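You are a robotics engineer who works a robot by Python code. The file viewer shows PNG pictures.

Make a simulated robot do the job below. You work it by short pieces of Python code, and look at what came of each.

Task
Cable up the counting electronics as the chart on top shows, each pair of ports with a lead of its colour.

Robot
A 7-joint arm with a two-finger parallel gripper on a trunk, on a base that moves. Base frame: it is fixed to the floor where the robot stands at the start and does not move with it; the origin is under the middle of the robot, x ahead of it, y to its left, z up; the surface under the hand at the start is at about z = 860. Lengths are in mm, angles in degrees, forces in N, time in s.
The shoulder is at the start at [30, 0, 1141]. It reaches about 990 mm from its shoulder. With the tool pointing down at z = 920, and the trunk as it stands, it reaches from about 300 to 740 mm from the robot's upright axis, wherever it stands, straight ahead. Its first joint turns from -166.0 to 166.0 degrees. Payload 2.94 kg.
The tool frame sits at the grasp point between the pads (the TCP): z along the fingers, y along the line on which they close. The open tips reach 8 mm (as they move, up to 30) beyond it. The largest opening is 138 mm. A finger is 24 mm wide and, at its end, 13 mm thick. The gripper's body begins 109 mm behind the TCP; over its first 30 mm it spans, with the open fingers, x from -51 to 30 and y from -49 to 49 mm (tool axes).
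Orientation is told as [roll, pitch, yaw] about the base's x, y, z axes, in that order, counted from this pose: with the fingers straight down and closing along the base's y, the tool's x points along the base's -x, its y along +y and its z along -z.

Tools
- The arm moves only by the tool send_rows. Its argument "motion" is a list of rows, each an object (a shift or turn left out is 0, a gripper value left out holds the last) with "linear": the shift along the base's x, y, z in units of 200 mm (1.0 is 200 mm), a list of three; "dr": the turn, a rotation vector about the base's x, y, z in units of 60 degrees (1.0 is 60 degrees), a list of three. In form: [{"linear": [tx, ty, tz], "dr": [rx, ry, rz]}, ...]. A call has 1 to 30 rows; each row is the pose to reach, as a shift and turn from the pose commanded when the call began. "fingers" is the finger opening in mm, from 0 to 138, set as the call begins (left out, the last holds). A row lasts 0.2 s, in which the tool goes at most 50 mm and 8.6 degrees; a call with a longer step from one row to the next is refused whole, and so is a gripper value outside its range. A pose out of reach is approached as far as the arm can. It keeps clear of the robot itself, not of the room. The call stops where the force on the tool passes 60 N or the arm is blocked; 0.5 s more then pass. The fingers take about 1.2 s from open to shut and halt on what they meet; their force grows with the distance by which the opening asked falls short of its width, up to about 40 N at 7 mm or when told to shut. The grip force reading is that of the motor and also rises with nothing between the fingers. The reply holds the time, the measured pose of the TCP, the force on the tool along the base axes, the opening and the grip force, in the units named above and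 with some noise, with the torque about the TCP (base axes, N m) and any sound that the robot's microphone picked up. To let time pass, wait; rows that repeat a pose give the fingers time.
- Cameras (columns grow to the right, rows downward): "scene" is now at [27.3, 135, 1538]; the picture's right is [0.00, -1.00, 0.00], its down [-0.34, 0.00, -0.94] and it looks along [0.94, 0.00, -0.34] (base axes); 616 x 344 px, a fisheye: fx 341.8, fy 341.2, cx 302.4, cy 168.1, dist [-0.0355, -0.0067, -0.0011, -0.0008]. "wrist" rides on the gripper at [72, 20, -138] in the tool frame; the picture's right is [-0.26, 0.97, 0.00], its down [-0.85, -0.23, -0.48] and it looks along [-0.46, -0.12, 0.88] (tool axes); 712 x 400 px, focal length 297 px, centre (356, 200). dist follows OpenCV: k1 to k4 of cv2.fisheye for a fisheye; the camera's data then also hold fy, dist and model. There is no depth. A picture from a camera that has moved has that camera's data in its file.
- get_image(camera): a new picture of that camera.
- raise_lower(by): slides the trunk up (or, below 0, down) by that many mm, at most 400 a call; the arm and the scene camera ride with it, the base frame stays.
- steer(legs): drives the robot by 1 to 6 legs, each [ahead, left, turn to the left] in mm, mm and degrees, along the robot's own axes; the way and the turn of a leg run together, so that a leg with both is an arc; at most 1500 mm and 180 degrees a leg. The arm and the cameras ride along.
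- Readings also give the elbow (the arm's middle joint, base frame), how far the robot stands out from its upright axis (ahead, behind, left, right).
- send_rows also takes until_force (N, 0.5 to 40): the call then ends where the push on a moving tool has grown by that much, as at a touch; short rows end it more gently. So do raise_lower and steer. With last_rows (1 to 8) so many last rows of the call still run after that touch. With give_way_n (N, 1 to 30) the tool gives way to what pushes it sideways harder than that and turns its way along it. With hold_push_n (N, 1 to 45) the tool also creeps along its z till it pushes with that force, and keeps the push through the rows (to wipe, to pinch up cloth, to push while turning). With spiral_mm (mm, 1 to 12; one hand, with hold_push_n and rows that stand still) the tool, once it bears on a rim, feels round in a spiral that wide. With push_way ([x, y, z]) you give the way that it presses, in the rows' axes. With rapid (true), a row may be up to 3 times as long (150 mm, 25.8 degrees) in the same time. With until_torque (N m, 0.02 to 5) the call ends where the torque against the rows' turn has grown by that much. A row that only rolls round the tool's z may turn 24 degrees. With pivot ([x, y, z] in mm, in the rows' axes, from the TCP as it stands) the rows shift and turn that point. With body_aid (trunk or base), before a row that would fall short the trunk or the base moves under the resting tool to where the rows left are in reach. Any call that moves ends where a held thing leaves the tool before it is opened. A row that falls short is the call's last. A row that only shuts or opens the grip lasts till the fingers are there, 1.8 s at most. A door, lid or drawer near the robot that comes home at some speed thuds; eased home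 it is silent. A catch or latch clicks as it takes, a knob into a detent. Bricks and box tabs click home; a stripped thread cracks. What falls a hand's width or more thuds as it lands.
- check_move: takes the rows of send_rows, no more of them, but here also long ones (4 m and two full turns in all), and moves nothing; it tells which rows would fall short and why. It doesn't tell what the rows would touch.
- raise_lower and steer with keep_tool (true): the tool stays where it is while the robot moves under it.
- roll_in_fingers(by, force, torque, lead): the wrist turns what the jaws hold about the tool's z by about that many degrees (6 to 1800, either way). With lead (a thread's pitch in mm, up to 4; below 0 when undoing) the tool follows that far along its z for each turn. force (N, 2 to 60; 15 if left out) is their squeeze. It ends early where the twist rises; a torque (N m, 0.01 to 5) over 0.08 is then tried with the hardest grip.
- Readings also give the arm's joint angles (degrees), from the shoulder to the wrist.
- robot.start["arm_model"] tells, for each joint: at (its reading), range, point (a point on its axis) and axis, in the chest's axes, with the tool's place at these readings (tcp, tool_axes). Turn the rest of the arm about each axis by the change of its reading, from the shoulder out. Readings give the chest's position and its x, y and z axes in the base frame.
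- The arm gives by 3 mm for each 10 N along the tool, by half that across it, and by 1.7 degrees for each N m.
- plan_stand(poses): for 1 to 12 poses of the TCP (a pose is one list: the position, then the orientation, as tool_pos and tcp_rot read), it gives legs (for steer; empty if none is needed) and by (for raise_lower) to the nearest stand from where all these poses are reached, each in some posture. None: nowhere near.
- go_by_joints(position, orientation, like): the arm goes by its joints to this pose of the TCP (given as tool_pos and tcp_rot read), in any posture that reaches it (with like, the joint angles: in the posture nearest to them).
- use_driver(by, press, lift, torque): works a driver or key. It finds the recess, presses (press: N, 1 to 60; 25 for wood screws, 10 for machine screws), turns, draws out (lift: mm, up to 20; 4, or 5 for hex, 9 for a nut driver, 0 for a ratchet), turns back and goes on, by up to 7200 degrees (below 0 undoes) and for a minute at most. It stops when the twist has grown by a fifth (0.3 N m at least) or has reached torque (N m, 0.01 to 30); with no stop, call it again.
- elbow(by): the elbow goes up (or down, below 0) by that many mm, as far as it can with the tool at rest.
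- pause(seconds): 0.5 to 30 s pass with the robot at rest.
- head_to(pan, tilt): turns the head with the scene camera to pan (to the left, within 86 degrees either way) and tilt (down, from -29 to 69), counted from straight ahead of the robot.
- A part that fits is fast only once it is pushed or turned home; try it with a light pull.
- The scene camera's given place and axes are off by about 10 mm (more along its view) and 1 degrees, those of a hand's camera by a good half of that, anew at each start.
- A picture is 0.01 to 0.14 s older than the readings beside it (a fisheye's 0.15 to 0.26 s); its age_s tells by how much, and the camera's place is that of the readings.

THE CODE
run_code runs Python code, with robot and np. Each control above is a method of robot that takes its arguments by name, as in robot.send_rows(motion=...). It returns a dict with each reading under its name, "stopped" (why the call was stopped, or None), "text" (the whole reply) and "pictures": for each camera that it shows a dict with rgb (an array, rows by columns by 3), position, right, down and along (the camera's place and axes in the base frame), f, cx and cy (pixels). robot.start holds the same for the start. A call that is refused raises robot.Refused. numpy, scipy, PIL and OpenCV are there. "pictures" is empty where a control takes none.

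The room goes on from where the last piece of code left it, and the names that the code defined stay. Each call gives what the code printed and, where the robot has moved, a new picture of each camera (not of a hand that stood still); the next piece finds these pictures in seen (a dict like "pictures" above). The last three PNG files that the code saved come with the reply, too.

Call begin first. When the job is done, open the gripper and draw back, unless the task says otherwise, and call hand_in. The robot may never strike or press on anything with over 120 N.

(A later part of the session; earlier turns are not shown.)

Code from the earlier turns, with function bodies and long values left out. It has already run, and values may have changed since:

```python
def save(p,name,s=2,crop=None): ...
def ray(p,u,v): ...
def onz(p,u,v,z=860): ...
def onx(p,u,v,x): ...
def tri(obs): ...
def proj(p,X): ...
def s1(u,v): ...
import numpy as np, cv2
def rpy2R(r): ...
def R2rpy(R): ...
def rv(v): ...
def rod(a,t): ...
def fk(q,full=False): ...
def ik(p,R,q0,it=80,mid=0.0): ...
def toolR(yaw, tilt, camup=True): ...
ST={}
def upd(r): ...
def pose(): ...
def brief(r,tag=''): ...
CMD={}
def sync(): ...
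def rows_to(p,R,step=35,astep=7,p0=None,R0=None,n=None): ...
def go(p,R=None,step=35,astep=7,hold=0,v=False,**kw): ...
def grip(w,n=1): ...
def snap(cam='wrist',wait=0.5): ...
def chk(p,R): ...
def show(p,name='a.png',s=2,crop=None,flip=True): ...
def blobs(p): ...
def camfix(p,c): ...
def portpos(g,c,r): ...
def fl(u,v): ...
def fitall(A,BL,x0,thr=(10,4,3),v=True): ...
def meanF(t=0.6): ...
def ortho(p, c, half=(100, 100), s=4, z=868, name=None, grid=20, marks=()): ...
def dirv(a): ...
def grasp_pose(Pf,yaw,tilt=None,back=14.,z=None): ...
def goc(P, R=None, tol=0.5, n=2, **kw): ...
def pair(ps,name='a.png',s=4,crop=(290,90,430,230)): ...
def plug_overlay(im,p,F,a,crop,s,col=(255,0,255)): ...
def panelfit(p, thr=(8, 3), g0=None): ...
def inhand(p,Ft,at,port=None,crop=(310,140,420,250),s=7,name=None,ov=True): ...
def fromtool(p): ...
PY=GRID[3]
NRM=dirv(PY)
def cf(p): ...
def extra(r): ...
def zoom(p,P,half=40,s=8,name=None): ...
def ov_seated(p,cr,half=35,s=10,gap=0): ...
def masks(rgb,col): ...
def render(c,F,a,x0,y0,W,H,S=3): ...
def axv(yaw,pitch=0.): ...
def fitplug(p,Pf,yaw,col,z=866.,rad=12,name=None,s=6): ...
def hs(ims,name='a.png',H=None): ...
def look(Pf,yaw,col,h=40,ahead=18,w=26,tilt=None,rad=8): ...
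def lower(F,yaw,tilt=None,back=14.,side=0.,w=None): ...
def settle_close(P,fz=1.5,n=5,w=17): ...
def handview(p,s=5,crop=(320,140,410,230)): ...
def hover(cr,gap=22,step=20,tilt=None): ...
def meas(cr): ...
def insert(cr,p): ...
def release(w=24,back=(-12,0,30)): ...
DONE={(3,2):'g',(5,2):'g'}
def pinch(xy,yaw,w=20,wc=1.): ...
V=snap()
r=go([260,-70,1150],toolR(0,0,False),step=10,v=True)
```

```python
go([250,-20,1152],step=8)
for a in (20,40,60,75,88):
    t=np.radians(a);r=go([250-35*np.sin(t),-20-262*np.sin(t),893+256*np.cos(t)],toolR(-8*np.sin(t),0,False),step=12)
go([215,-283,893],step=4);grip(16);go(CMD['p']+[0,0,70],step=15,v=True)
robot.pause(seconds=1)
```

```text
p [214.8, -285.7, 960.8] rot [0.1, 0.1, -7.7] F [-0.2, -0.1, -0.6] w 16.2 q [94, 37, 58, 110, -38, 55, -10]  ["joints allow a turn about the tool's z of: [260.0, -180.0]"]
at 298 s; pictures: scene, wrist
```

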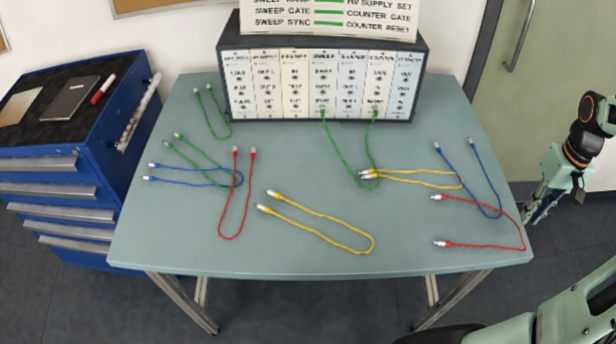

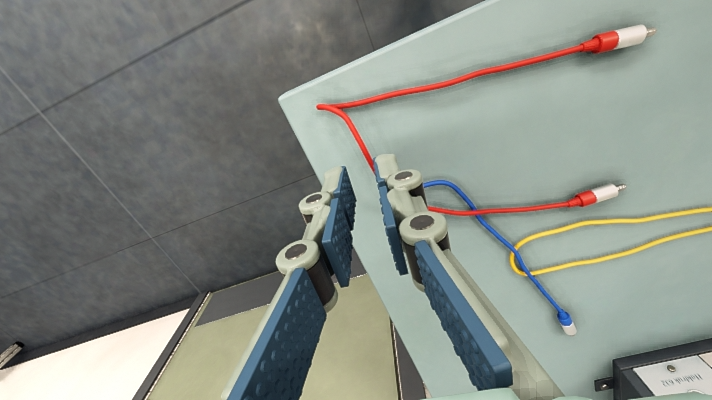

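```python
go([400,-200,980],toolR(5,20,False))
F,y,q,im,p=look((514,-152),10,'b',rad=16)
hs([im],H=350)
ortho(p,(500,-170),(70,120),3,name='b.png',z=866)
```

```text
plug [ 506.71 -154.84  866.  ] 10.0 0.77
at 302 s; pictures: scene, wrist, a.png, b.png
```

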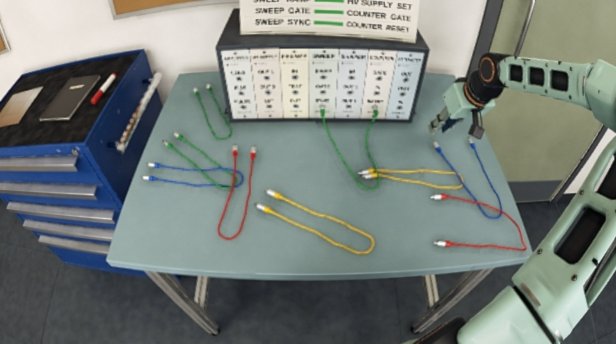

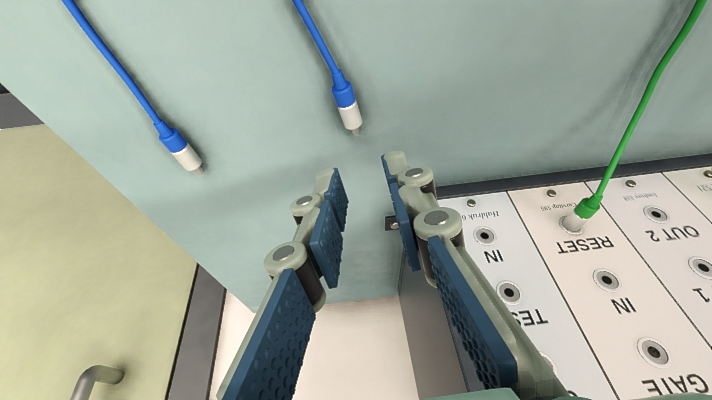

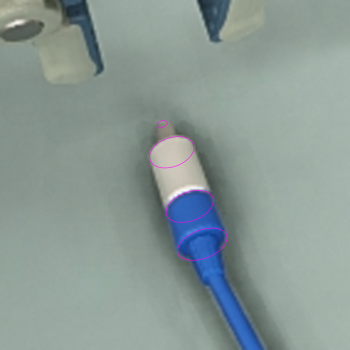

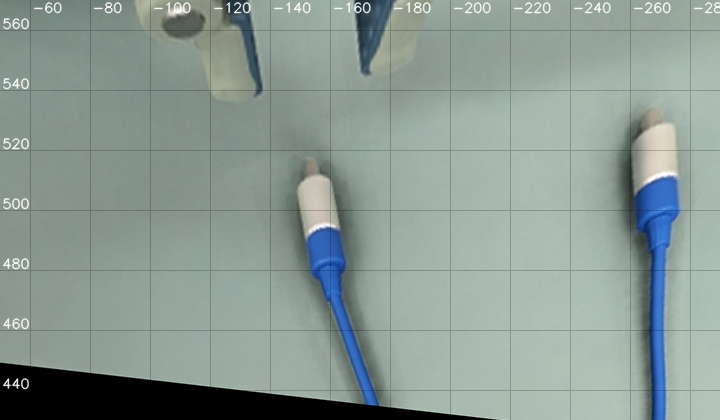

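```python
def take(F,y,back=14,w=None,lift=45,side=0.):
    P=lower(F,y,back=back,w=w,side=side)
    if ST['tool_pos'][2]-P[2]>3: raise RuntimeError('fingers too high')
    Hh=settle_close(P)
    if not 10.5<ST['gripper_width']<13.5: raise RuntimeError('width')
    go(CMD['p']+[0,0,lift],step=12);return Hh
Hh=take(F,y)
go([510,-100,1000],toolR(5,25,False),step=15)
go([530,71,1000],toolR(PY,25,False),step=15)
hp=hover((4,2),step=12)
hs([handview(Hh),handview(hp)],H=320)
```

```text
touch dz 1.7 dxy [-0.95  0.79] True
closed dz 0.3 F [0.72 1.45 2.64] w 12.0
gap 23.9 lat -0.1 up 0.4 n 11 rms 0.69 F [-0.1  0.8 -1. ] w 12.0
at 318 s; pictures: scene, wrist, a.png
```

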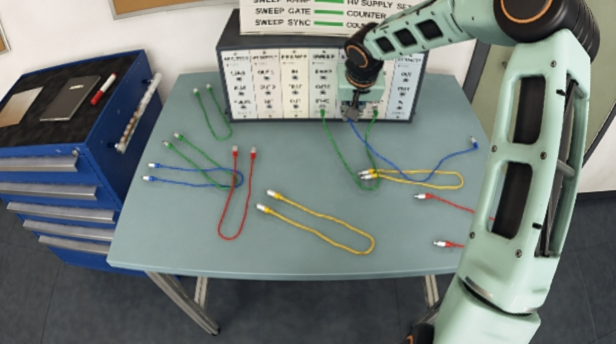

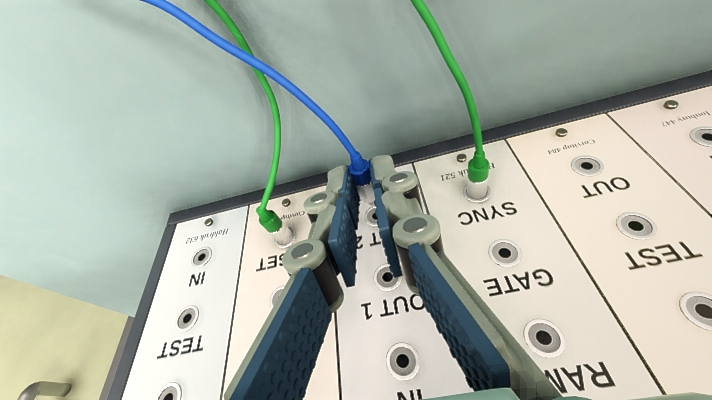

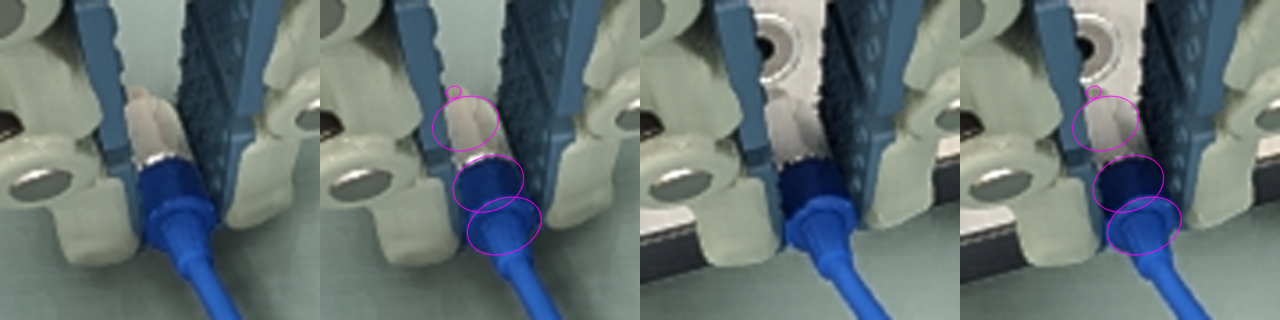

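```python
def plug_in(cr,hp,col):
    res=insert(cr,hp)
    if res is False or res['e']@NRM>2.5:
        hs([handview(snap())]);raise RuntimeError('not seated')
    q=release();DONE[cr]=col
    return zoom(q,res['port']-NRM*10,half=40,s=4)
z=plug_in((4,2),hp,'b')
go([520,40,1010])
go([510,-250,970],toolR(0,20,False))
V=snap()
hs([z,ortho(V,(510,-250),(70,80),3,z=866)],H=420)
```

```text
gap 12.6 lat -0.0 up -0.3 n 10 rms 0.46 F [ 0.3 -0.2 -0.3] w 12.0
  d -9.0 gap 9.8 push 1.5 side -0.0 -1.6 
  d -6.0 gap 8.5 push 3.4 side -0.3 -0.5 
  d -4.0 gap 6.7 push 5.1 side -0.1 0.5 
  d -2.0 gap 6.5 push 6.9 side -0.0 0.5 
  d 0.0 gap 4.7 push 9.8 side -0.2 0.8 
  d 2.0 gap 3.0 push 8.0 side -0.3 2.0 ['heard: snap']
  d 4.0 gap 1.0 push 9.2 side -0.8 2.1 
  d 6.0 gap 0.9 push 11.3 side -0.0 0.7 
  d 8.0 gap 0.6 push 17.1 side -0.4 1.5 
  d 10.0 gap 0.2 push 21.3 side -0.7 1.9 
gap 0.7 lat 0.2 up -0.1 n 8 rms 0.12 F [-21.   -0.2   3.2] w 12.0
relaxed [ 1.09 -0.56  0.44]
at 338 s; pictures: scene, wrist, a.png
```

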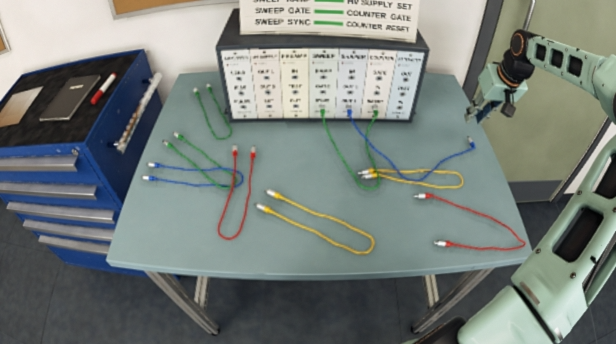

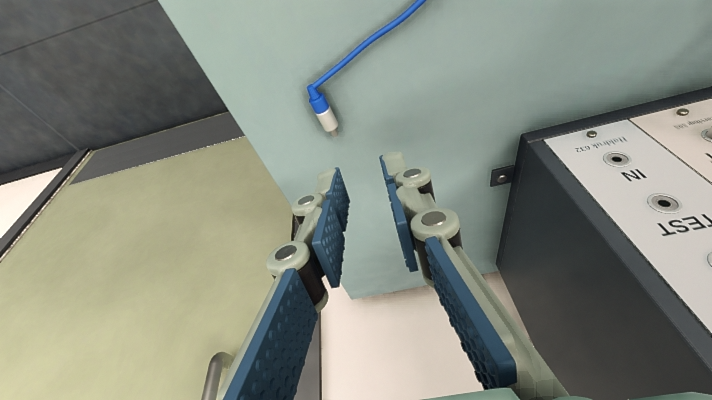

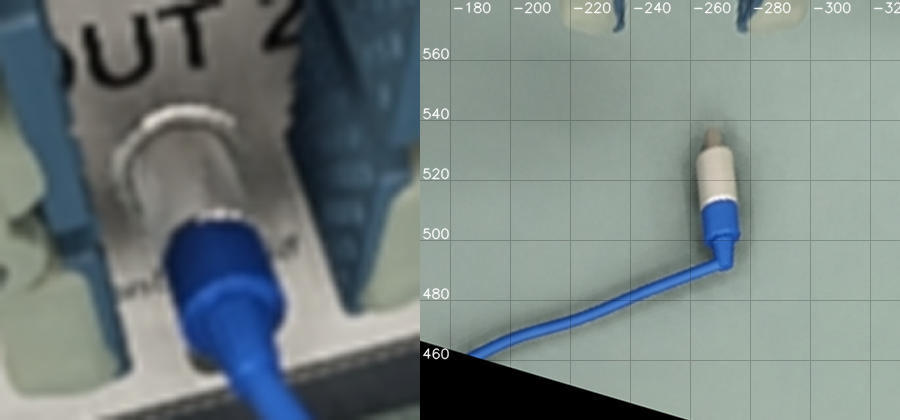

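```python
F,y,q,im,p=look((526,-268),4,'b')
assert q>0.65
Hh=take(F,y)
go([520,-120,965],toolR(PY,25,False),step=15)
hp=hover((6,2),step=12)
hs([im,handview(Hh),handview(hp)],H=280)
```

```text
plug [ 527.04 -268.75  866.  ] 5.0 0.81
touch dz 3.3 dxy [ 0.01 -0.15] True
Traceback (most recent call last):
  File "code50", line 4, in <module>
    Hh=take(F,y)
  File "code48", line 4, in take
    if ST['tool_pos'][2]-P[2]>3: raise RuntimeError('fingers too high')
                                 ^^^^^^^^^^^^^^^^^^^^^^^^^^^^^^^^^^^^^^
RuntimeError: fingers too high
at 343 s; pictures: scene, wrist
```

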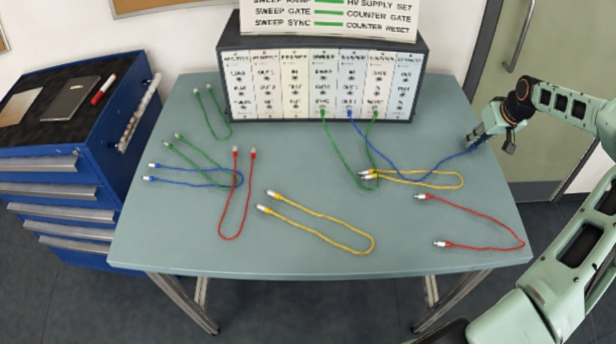

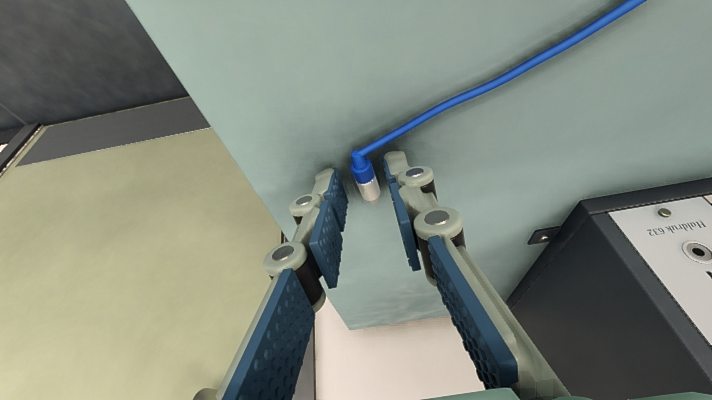

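```python
P,_=grasp_pose(F,y)
Hh=settle_close(P,n=7)
def take(F,y,back=14,w=None,lift=45,side=0.):
    P=lower(F,y,back=back,w=w,side=side)
    if ST['tool_pos'][2]-P[2]>4.5: raise RuntimeError('fingers too high')
    Hh=settle_close(P,n=7)
    if ST['tool_pos'][2]-P[2]>2.2: raise RuntimeError('shallow')
    if not 10.5<ST['gripper_width']<13.5: raise RuntimeError('width')
    go(CMD['p']+[0,0,lift],step=12);return Hh
assert ST['tool_pos'][2]-P[2]<2.2
go(CMD['p']+[0,0,45],step=12)
go([520,-120,965],toolR(PY,25,False),step=15)
hp=hover((6,2),step=12)
hs([im,handview(Hh),handview(hp)],H=280)
```

```text
closed dz 0.3 F [ 0.26 -0.26  1.4 ] w 11.9
gap 23.7 lat 0.6 up 1.5 n 7 rms 0.85 F [0.1 0.3 0. ] w 11.9
at 353 s; pictures: scene, wrist, a.png
```

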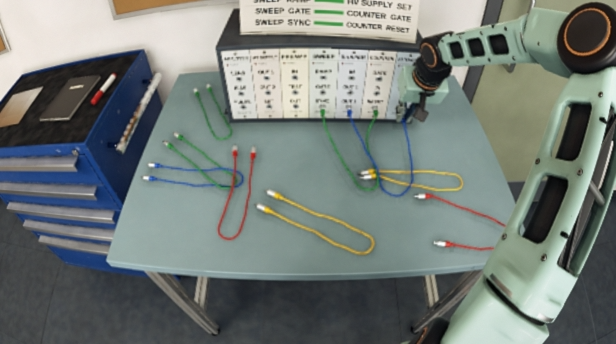

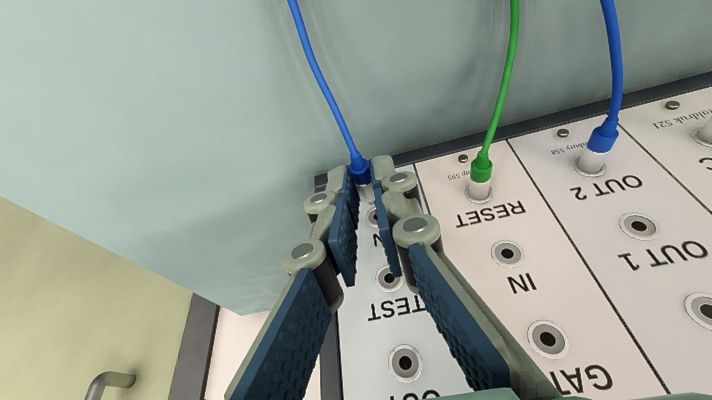

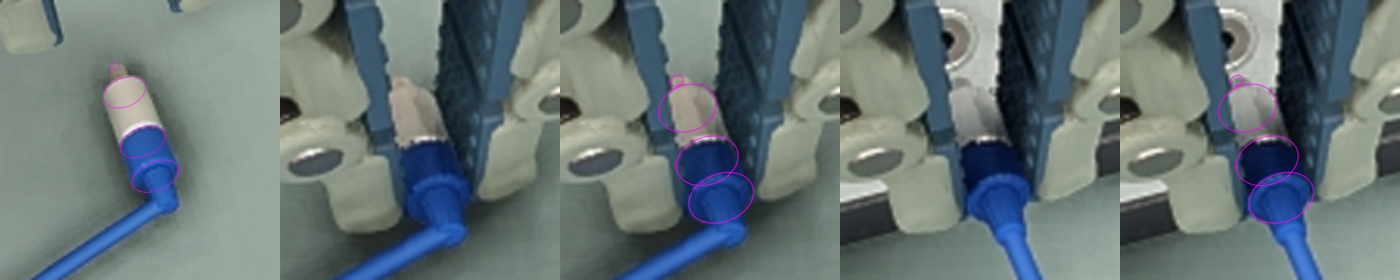

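```python
blobs0=blobs
def blobs(p):
    B=blobs0(p);g=p['rgb'].astype(float).mean(2);out=[]
    t=np.linspace(0,2*np.pi,24,endpoint=False)
    for u,v,a in B:
        r=np.sqrt(a/np.pi)*1.9+0.5
        x=np.round(u+r*np.cos(t)).astype(int);y=np.round(v+r*np.sin(t)).astype(int)
        if x.min()<0 or y.min()<0 or x.max()>711 or y.max()>399: continue
        s=g[y,x]
        if s.min()>0.6*np.median(s) and np.median(s)>80: out.append((u,v,a))
    return np.array(out).reshape(-1,3)
hp=meas((6,2))
z=plug_in((6,2),hp,'b')
go([480,-100,1010],toolR(0,10,False));grip(0)
go([440,-90,1010],toolR(0,-10,False))
V=snap()
hs([z,ortho(V,(370,-80),(90,160),3,z=863)],H=540)
```

```text
gap 23.6 lat 0.7 up 1.6 n 4 rms 0.05 F [0.6 0.1 0.1] w 11.9
gap 13.6 lat -0.2 up 0.1 n 4 rms 0.06 F [ 0.  -0.2  0.5] w 11.9
  d -9.0 gap 10.2 push 0.9 side -1.8 0.4 
  d -6.0 gap 8.5 push 4.9 side -0.8 1.5 
  d -4.0 gap 7.1 push 5.2 side -0.6 0.3 
  d -2.0 gap 5.2 push 7.4 side -0.5 0.4 
  d 0.0 gap 5.9 push 10.2 side -0.2 1.0 
  d 2.0 gap 1.0 push 8.2 side -1.3 0.6 ['heard: snap']
  d 4.0 gap 0.5 push 10.8 side 0.1 3.0 
  d 6.0 gap 1.6 push 14.0 side -0.9 2.2 
  d 8.0 gap 1.4 push 18.9 side 0.4 2.0 
  d 10.0 gap 0.3 push 21.8 side -0.4 3.8 
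gap -0.2 lat 0.2 up 0.4 n 3 rms 0.06 F [-20.4  -0.5   4.9] w 11.6
relaxed [-1.22 -0.62  2.33]
at 372 s; pictures: scene, wrist, a.png
```

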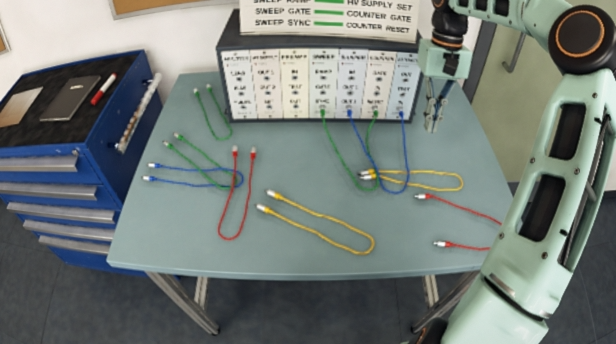

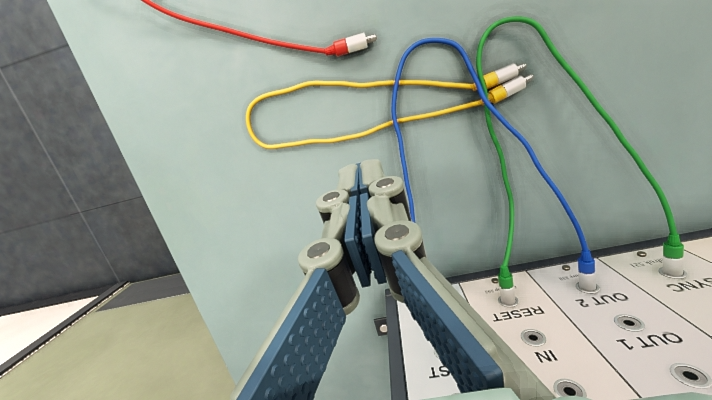

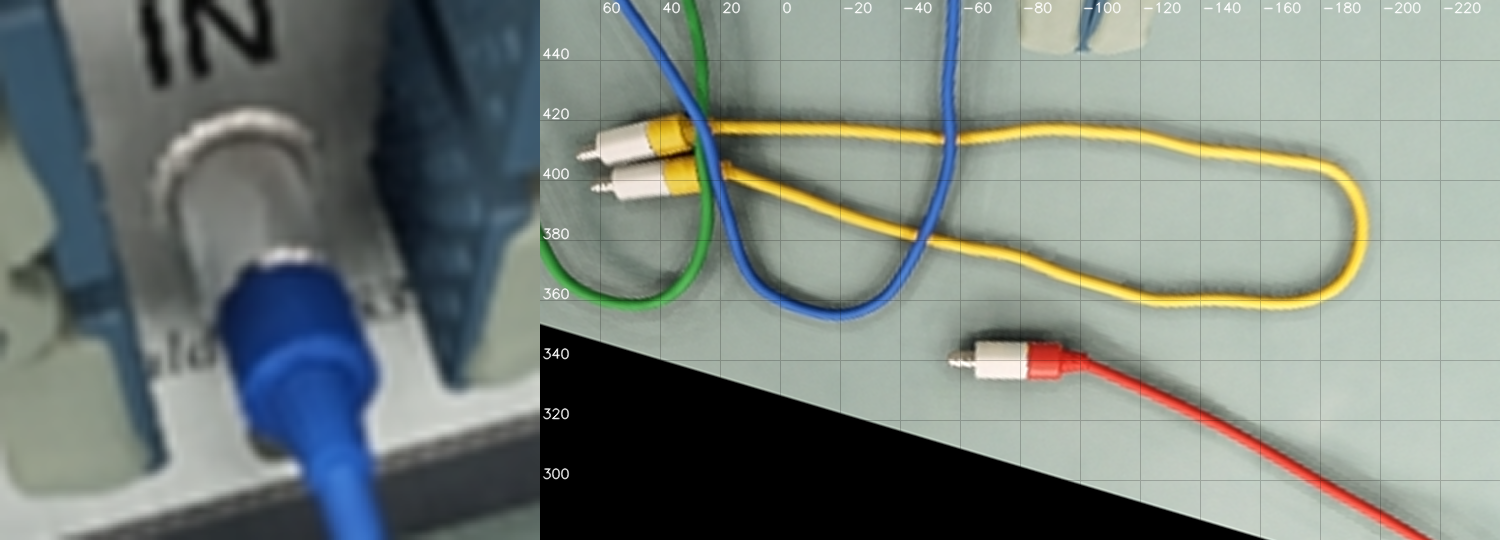

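```python
go([390,-190,960],toolR(0,0,False))
pinch((383,-193.5),0,w=18)
go(CMD['p']+[0,0,12],step=6)
r=go([395,-300,915],step=8);print(r['wrist_force'])
r=go([405,-360,940],step=8);print(r['wrist_force'])
robot.pause(seconds=0.5)
```

```text
pinch z 888.6 w 1.5 40.1
[0.3, 0.1, -0.4]
[0.2, 0.3, 0.5]
at 385 s; pictures: scene, wrist
```

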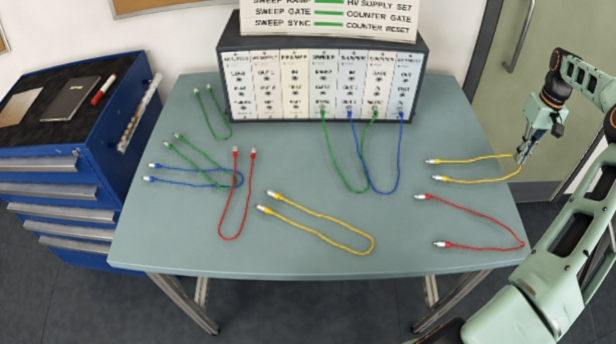

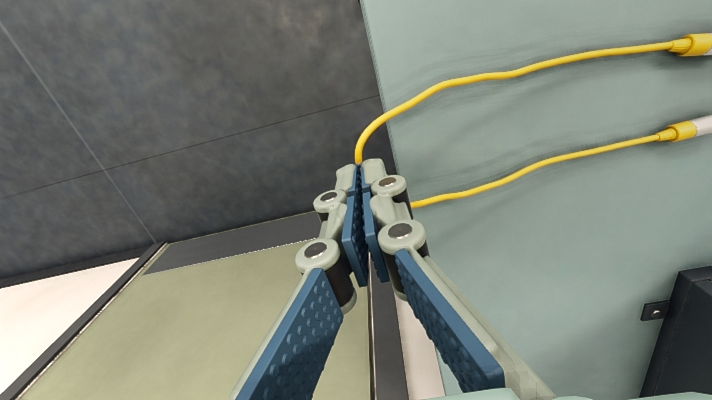

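```python
r=go([430,-290,1080],step=15)
r=go([450,-235,1150],toolR(-40,0,False),step=12)
Rl=rv([0,-28,0])@toolR(-90,0,False)
print(chk([560,-235,1145],Rl))
r=go([560,-235,1145],Rl,step=10,v=True)
robot.pause(seconds=1.5)
```

```text
!!go err 90.9 39.9 p [427.9, -289.0, 1080.3] rot [0.2, -0.1, -0.1] F [-0.1, 0.2, 0.2] w 0.0 q [57, 49, 49, 59, -35, 85, -17] stopped in row 2: the held thing left the tool; the commanded pose is now the measured one ["joints allow a turn about the tool's z of: [210.0, -160.0]", 'stopped in row 2: the held thing left the tool; the commanded pose is now the measured one']
every row is in reach
 p [559.8, -236.6, 1145.4] rot [27.9, 0.3, -90.3] F [1.0, -0.4, -0.2] w 0.0 q [51, 41, 40, 63, -16, 58, 71]  ["joints allow a turn about the tool's z of: [110.0, -260.0]"]
at 394 s; pictures: scene, wrist
```

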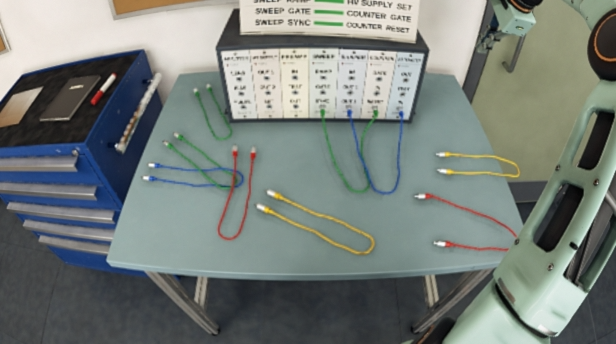

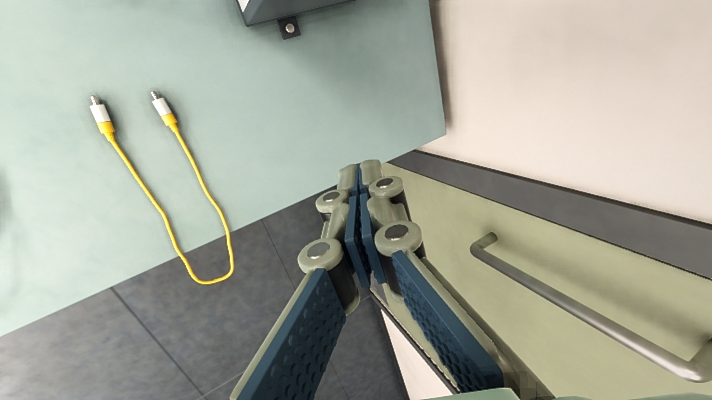

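```python
go([400,-100,1120],toolR(0,0,False))
go([400,200,1050],toolR(0,0,False))
r=go([450,380,960],toolR(10,-15,False),v=True)
V=snap()
ortho(V,(370,400),(110,130),5,name='a.png',z=863)
```

```text
p [448.1, 379.8, 957.5] rot [-0.1, 15.1, 9.6] F [0.5, -0.6, -0.5] w 0.0 q [-14, 68, 47, 41, -35, 95, 33]  ["joints allow a turn about the tool's z of: [150.0, -210.0]"]
at 402 s; pictures: scene, wrist, a.png
```

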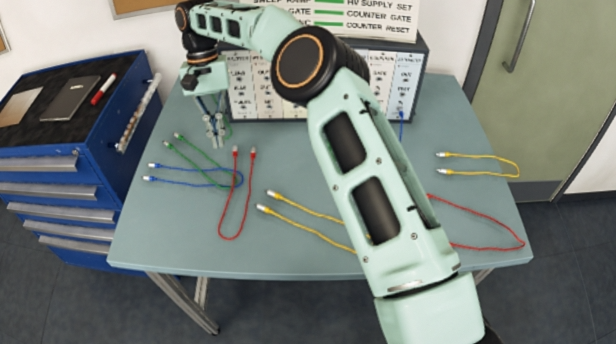

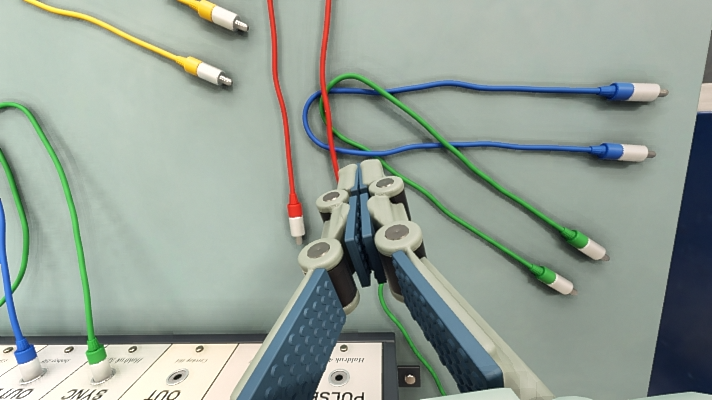

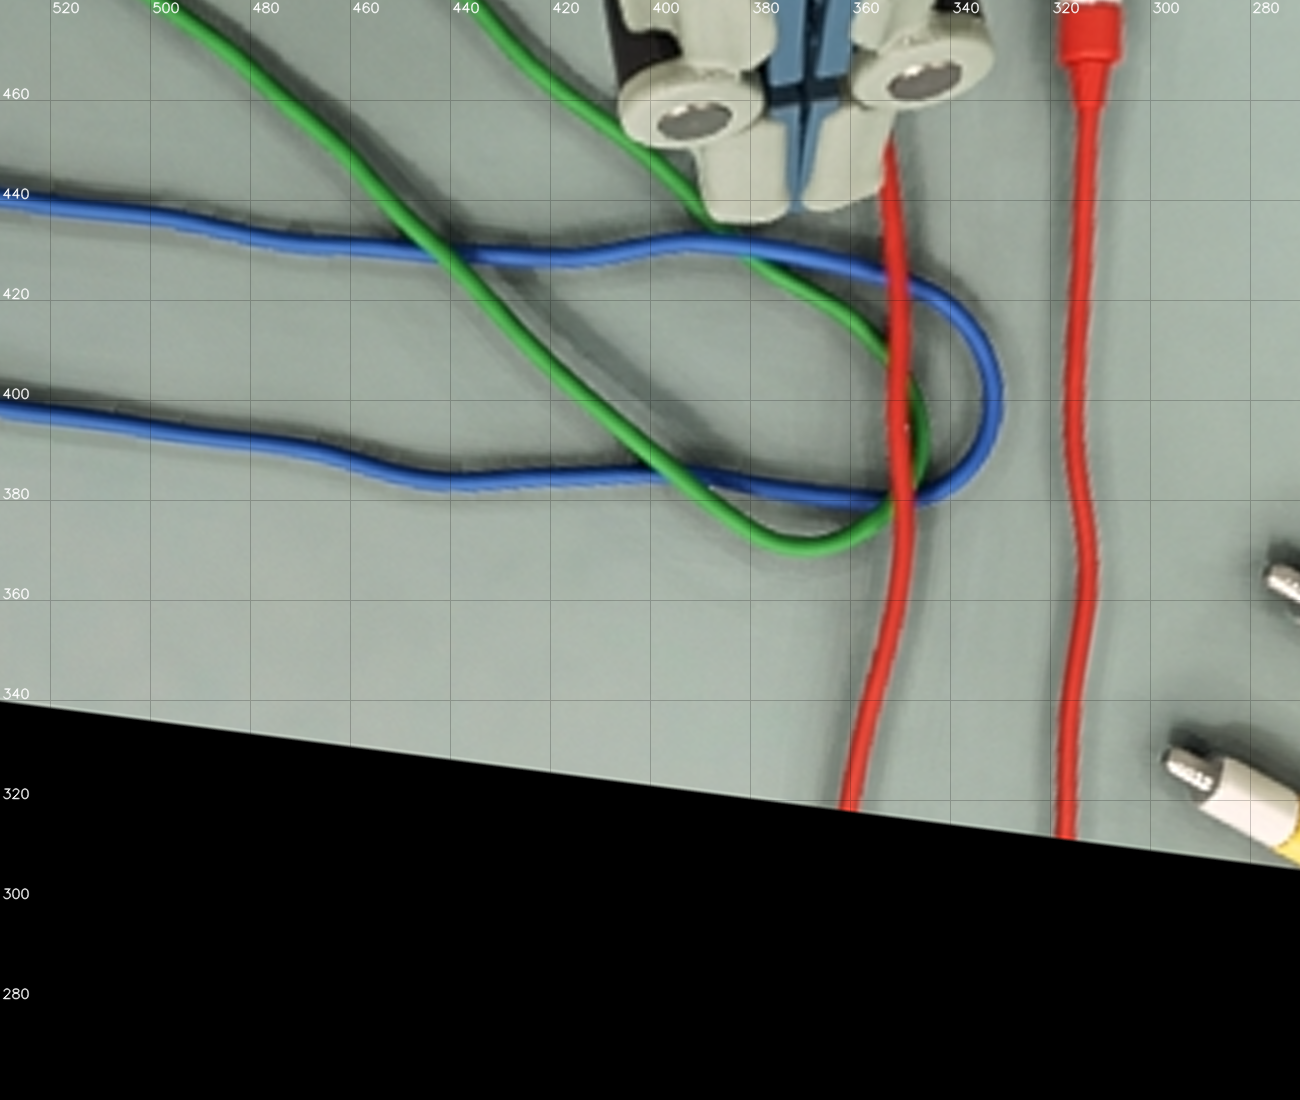

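```python
def put(Pf,yaw,back=14,w=24,up=35):
    P,R=grasp_pose(Pf,yaw,back=back)
    go(P+[0,0,15],R,step=12,astep=5);go(P+[0,0,1.2],step=4,hold=2)
    grip(w);go(CMD['p']+[0,0,up],step=12)
def carry(Pf,yaw,h,step=15,back=14):
    P,R=grasp_pose(Pf,yaw,back=back);r=go(P+[0,0,h],R,step=step,astep=5)
    if r['bad']: raise RuntimeError('carry')
    return r
F,y,q,im,p=look((502,360),8,'r');assert q>0.65
Hh=take(F,y,lift=50)
for a,rad in ((25,255),(50,248),(75,243)):
    carry(np.array([235,345,0])+dirv(a)*rad,a,50)
put((298,580),75)
robot.pause(seconds=0.5)
```

```text
plug [502.5  360.86 866.  ] 9.0 0.82
touch dz 0.9 dxy [ 0.93 -1.13] True
closed dz -0.2 F [0.73 0.62 2.56] w 11.9
at 423 s; pictures: scene, wrist
```

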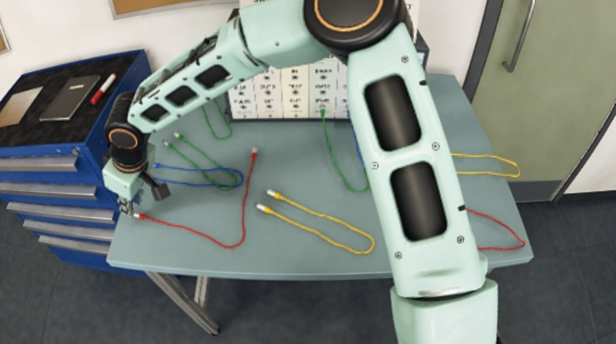

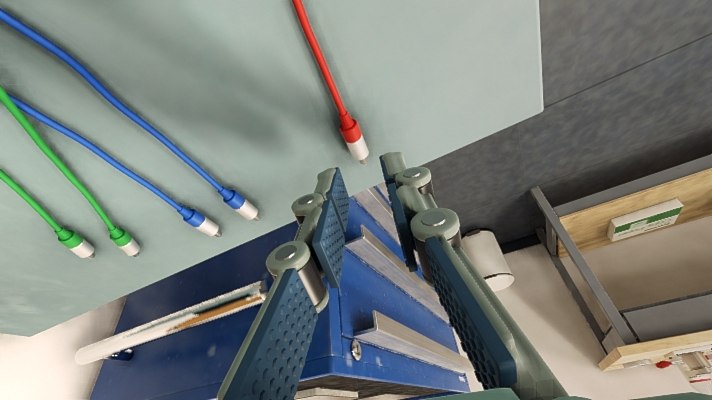

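```python
go([400,400,960],toolR(30,25,False))
F,y,q,im,p=look((498,312),0,'r');assert q>0.65
Hh=take(F,y,lift=55)
for a,rad in ((20,255),(42,245),(60,238)):
    carry(np.array([235,335,0])+dirv(a)*rad,a,55)
put((345,545),62)
go([430,400,980],toolR(30,-5,False));grip(0)
V=snap()
ortho(V,(370,420),(110,130),3,name='a.png',z=863)
```

```text
plug [494.08 308.74 866.  ] -2.5 0.82
touch dz 1.0 dxy [0.75 1.62] True
closed dz 0.0 F [0.15 0.03 1.91] w 12.1
at 448 s; pictures: scene, wrist, a.png
```

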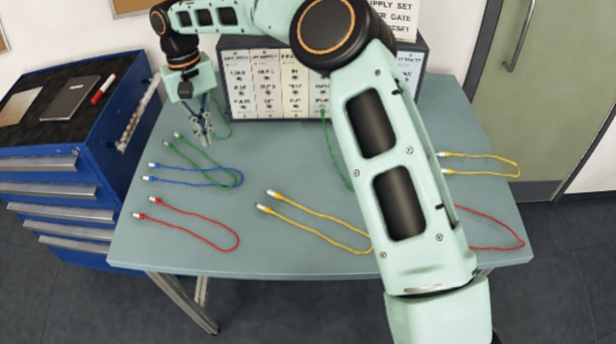

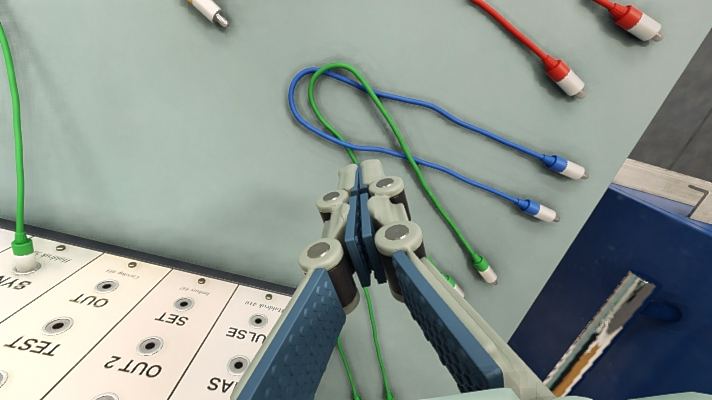

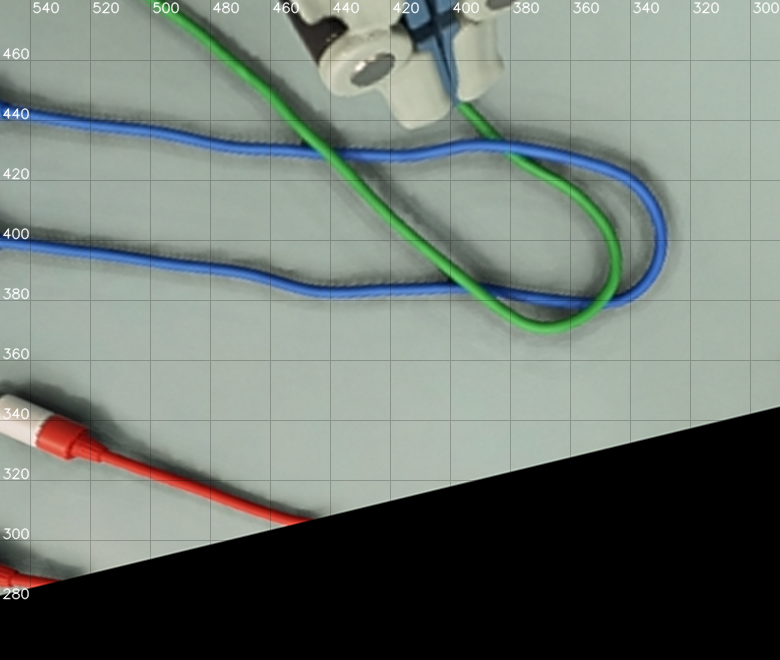

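```python
go([400,520,960],toolR(70,25,False))
F,y,q,im,p=look((407,583),82,'b',w=24);assert q>0.65
Hh=take(F,y,lift=4)
Pn=F-dirv(y)*60
carry(Pn,y,4,step=6)
P,R=grasp_pose(Pn,y);go(P+[0,0,1.2],step=3,hold=1);grip(24);go(CMD['p']+[0,0,45],step=12)
go([420,420,980],toolR(40,-5,False))
V=snap()
ortho(V,(400,430),(90,170),3,name='a.png',z=863)
```

```text
plug [404.89 583.92 866.  ] 81.9 0.72
touch dz 1.0 dxy [1.31 1.38] True
closed dz 0.1 F [-0.11  0.41  2.46] w 11.7
at 468 s; pictures: scene, wrist, a.png
```

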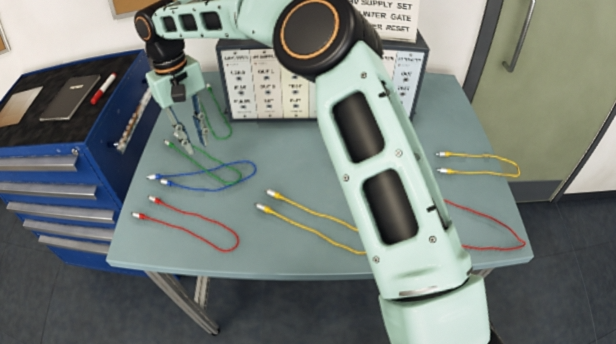

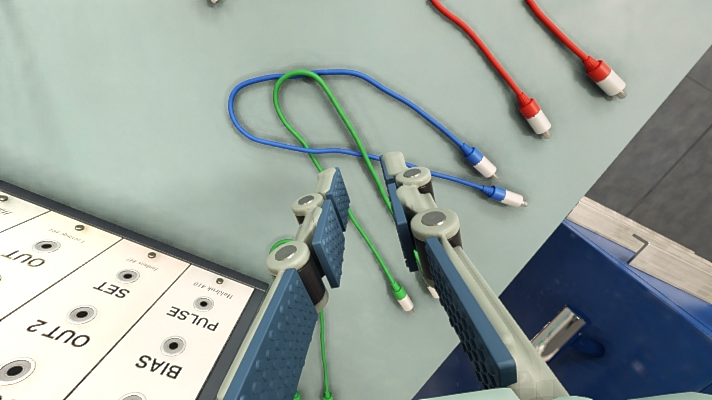

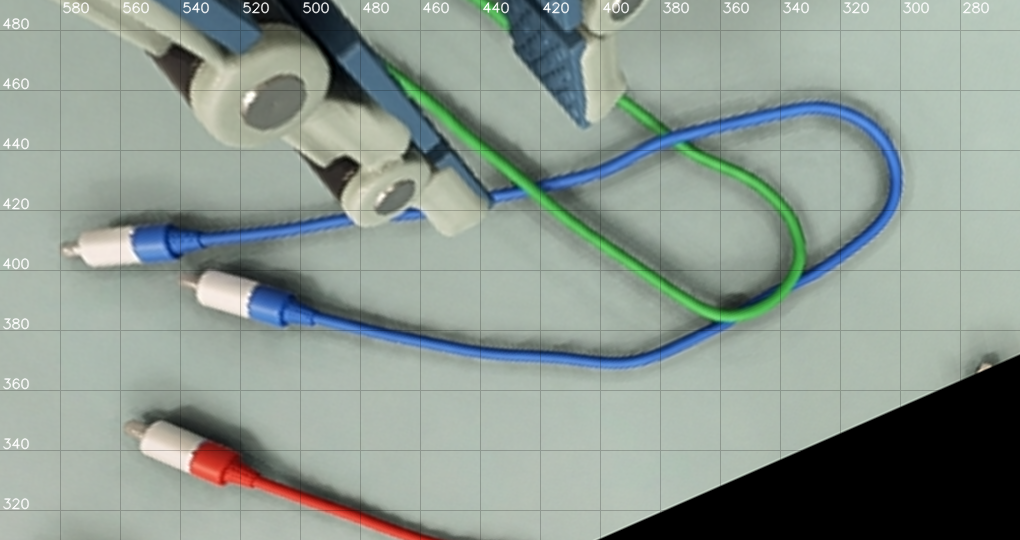

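```python
go([435,305,950],toolR(0,0,False))
pinch((433,301),0,w=18)
go(CMD['p']+[0,0,8],step=4)
r=go([435,180,905],step=7);print(r['wrist_force'],r['gripper_width'])
r=go([440,30,935],step=7);print(r['wrist_force'],r['gripper_width'])
robot.pause(seconds=0.5)
```

```text
pinch z 891.6 w 0.0 31.7
[0.0, -0.1, -0.9] 0.0
[0.2, 0.2, -0.5] 0.0
at 485 s; pictures: scene, wrist
```

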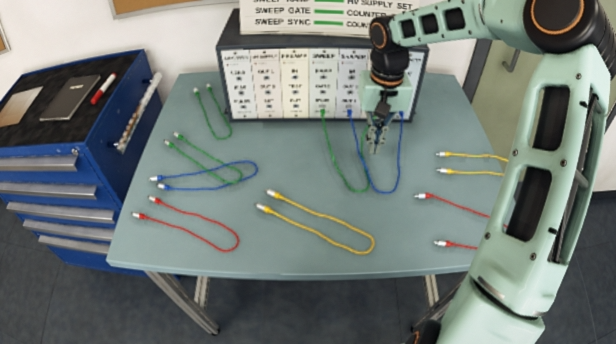

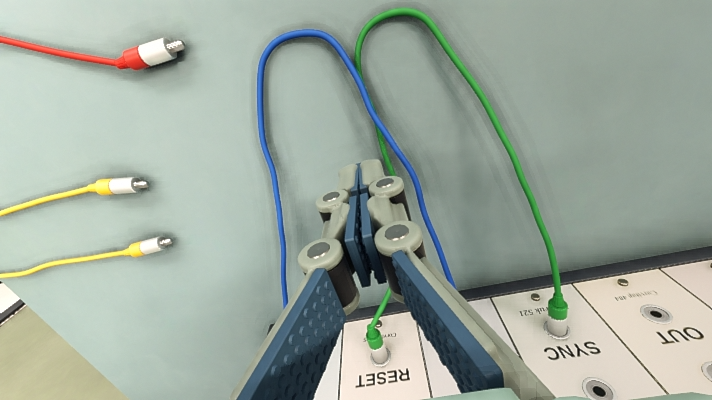

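```python
def pinch(xy,yaw,w=18,wc=1.):
    R=toolR(yaw,0,False)
    if abs(ST['gripper_width']-w)>2: grip(w)
    r=goc([xy[0],xy[1],905],R,n=1,tol=1)
    if r['bad']: raise RuntimeError('pinch')
    r=upd(robot.send_rows(motion=rows_to([xy[0],xy[1],885],R,step=3),until_force=2.5));p,RR=pose();CMD['p']=np.r_[xy[:2],p[2]]
    for k in range(6):
        go(CMD['p']+[0,0,-1.0]);F=meanF(0.5)
        if F[2]>2.5:break
    grip(wc);print('pinch z',ST['tool_pos'][2],'w',ST['gripper_width'],ST['grasp_force'],meanF(0.5))
    if ST['gripper_width']<1.2: raise RuntimeError('empty')
go([440,30,960]);go([435,305,950])
pinch((433,301),0,w=18)
go(CMD['p']+[0,0,10],step=4)
r=go([435,180,905],step=7);print(r['wrist_force'],r['gripper_width'])
assert not r['bad']
r=go([440,30,935],step=7);print(r['wrist_force'],r['gripper_width'])
robot.pause(seconds=0.5)
```

```text
pinch z 888.4 w 2.2 39.4 [-1.45 -0.23  4.44]
[-1.2, -0.8, 0.3] 2.2
[-0.7, -0.4, -0.8] 2.2
at 505 s; pictures: scene, wrist
```

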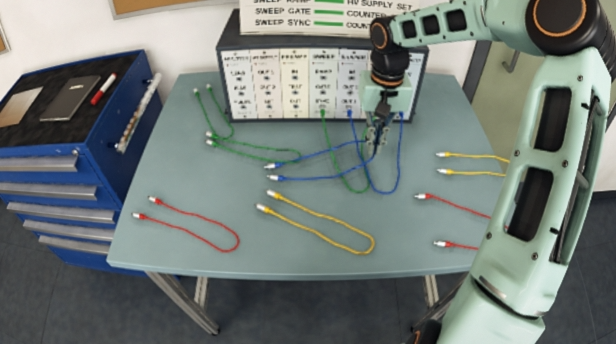

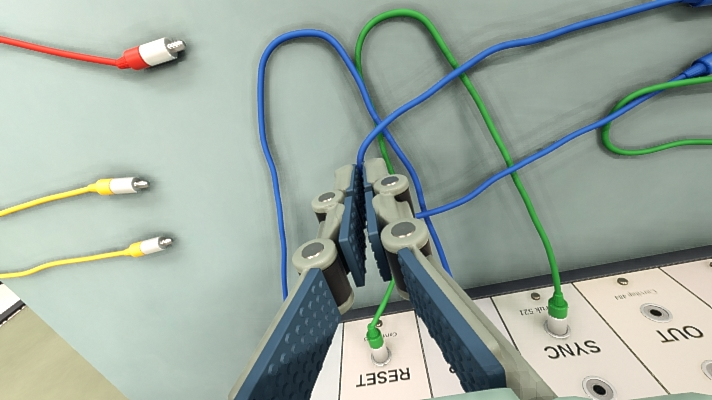

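```python
S=snap('scene');V=snap()
a=cv2.resize(S['rgb'][115:200,190:330],None,fx=7,fy=7,interpolation=cv2.INTER_CUBIC)
b=cv2.resize(V['rgb'][0:170,570:712],None,fx=4,fy=4,interpolation=cv2.INTER_CUBIC)[::-1,::-1]
hs([a,np.ascontiguousarray(b)],H=520)
```

```text
at 506 s; pictures: scene, wrist, a.png
```

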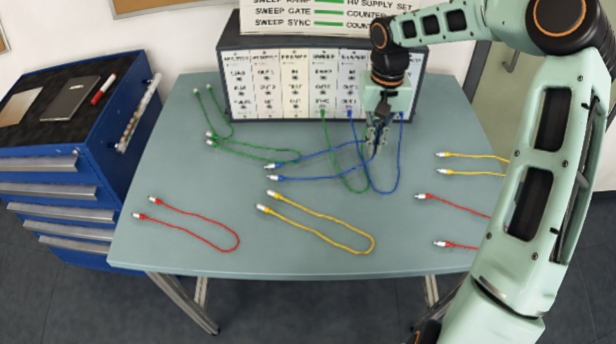

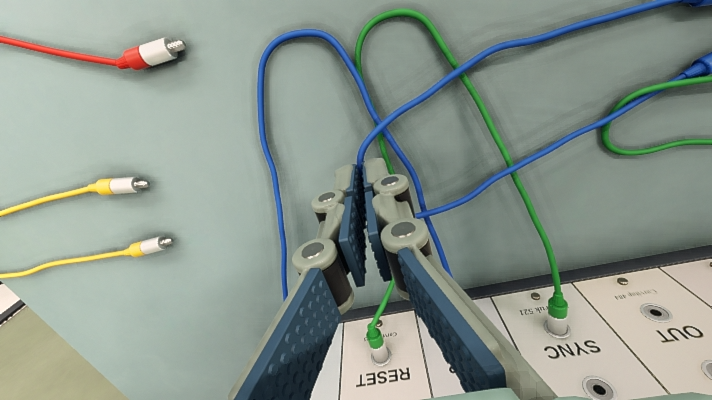

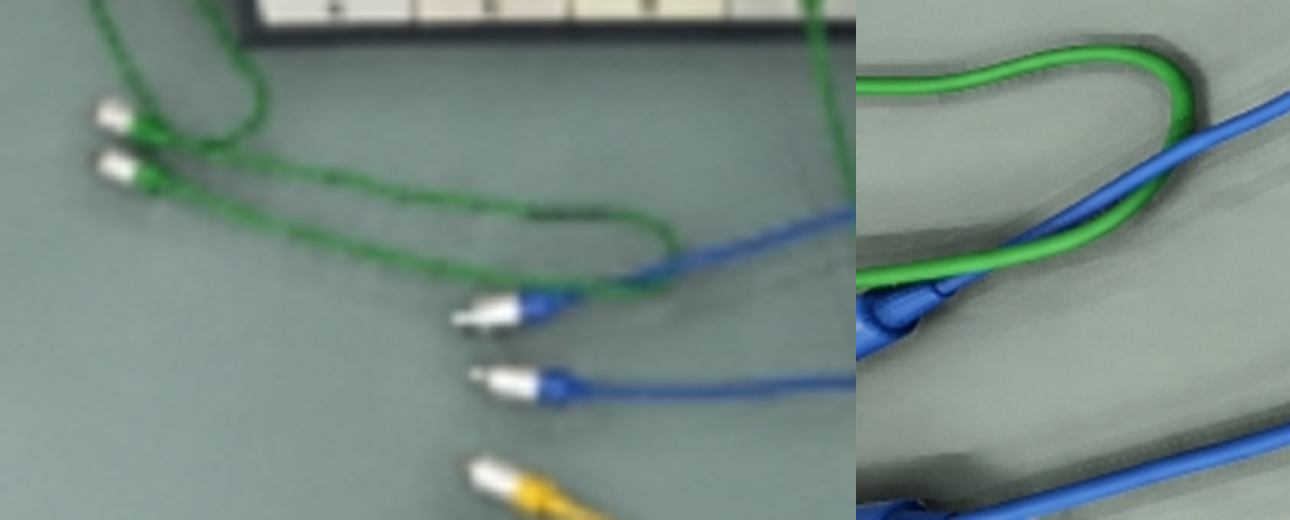

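```python
r=go([415,10,1040],step=7);print(r['wrist_force'],r['gripper_width'])
S=snap('scene');V=snap()
a=cv2.resize(S['rgb'][115:200,190:360],None,fx=6,fy=6,interpolation=cv2.INTER_CUBIC)
hs([a])
```

```text
[1.0, 0.3, -0.1] 2.2
at 512 s; pictures: scene, wrist, a.png
```

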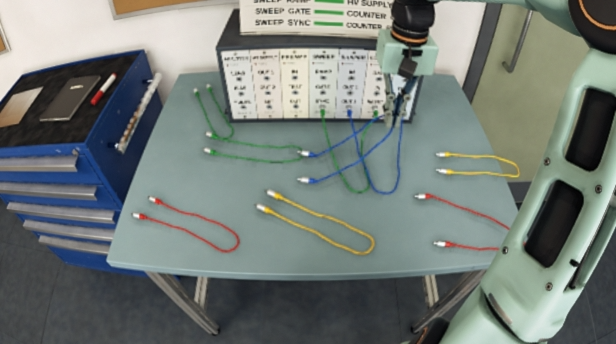

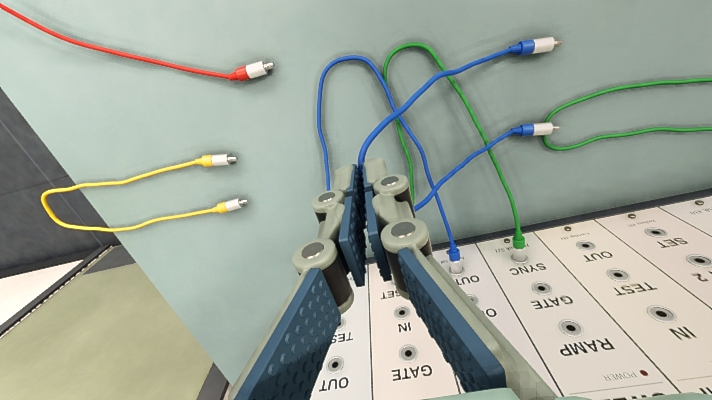

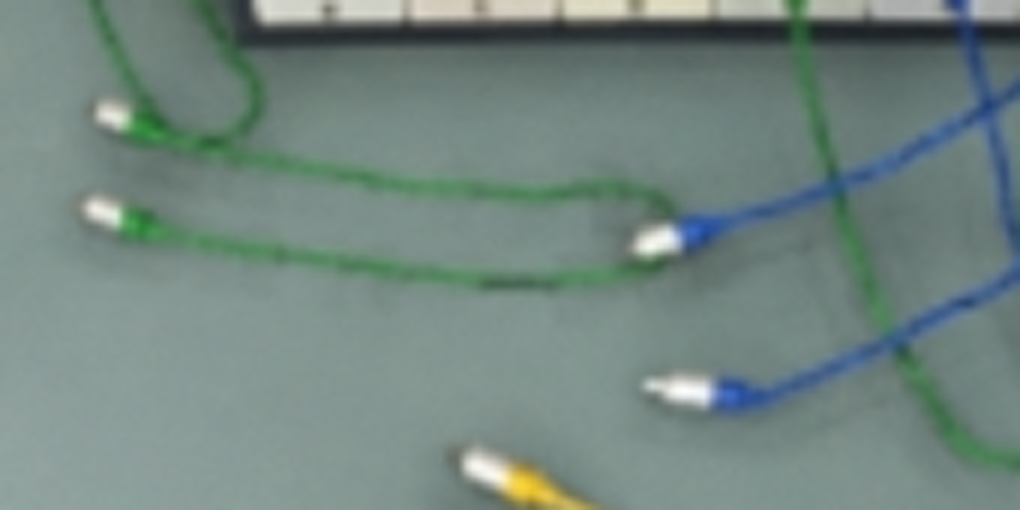

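```python
r=go([340,10,1020],toolR(-25,0,False),step=8)
r=go([275,10,950],toolR(-45,0,False),step=8)
r=go([252,5,900],toolR(-48,0,False),step=6);print(r['gripper_width'])
grip(16);go(CMD['p']+[0,0,70],step=15)
go([430,170,990],toolR(20,0,False));grip(40)
V=snap()
ortho(V,(420,160),(100,130),3,name='a.png',z=866)
```

```text
2.2
at 526 s; pictures: scene, wrist, a.png
```

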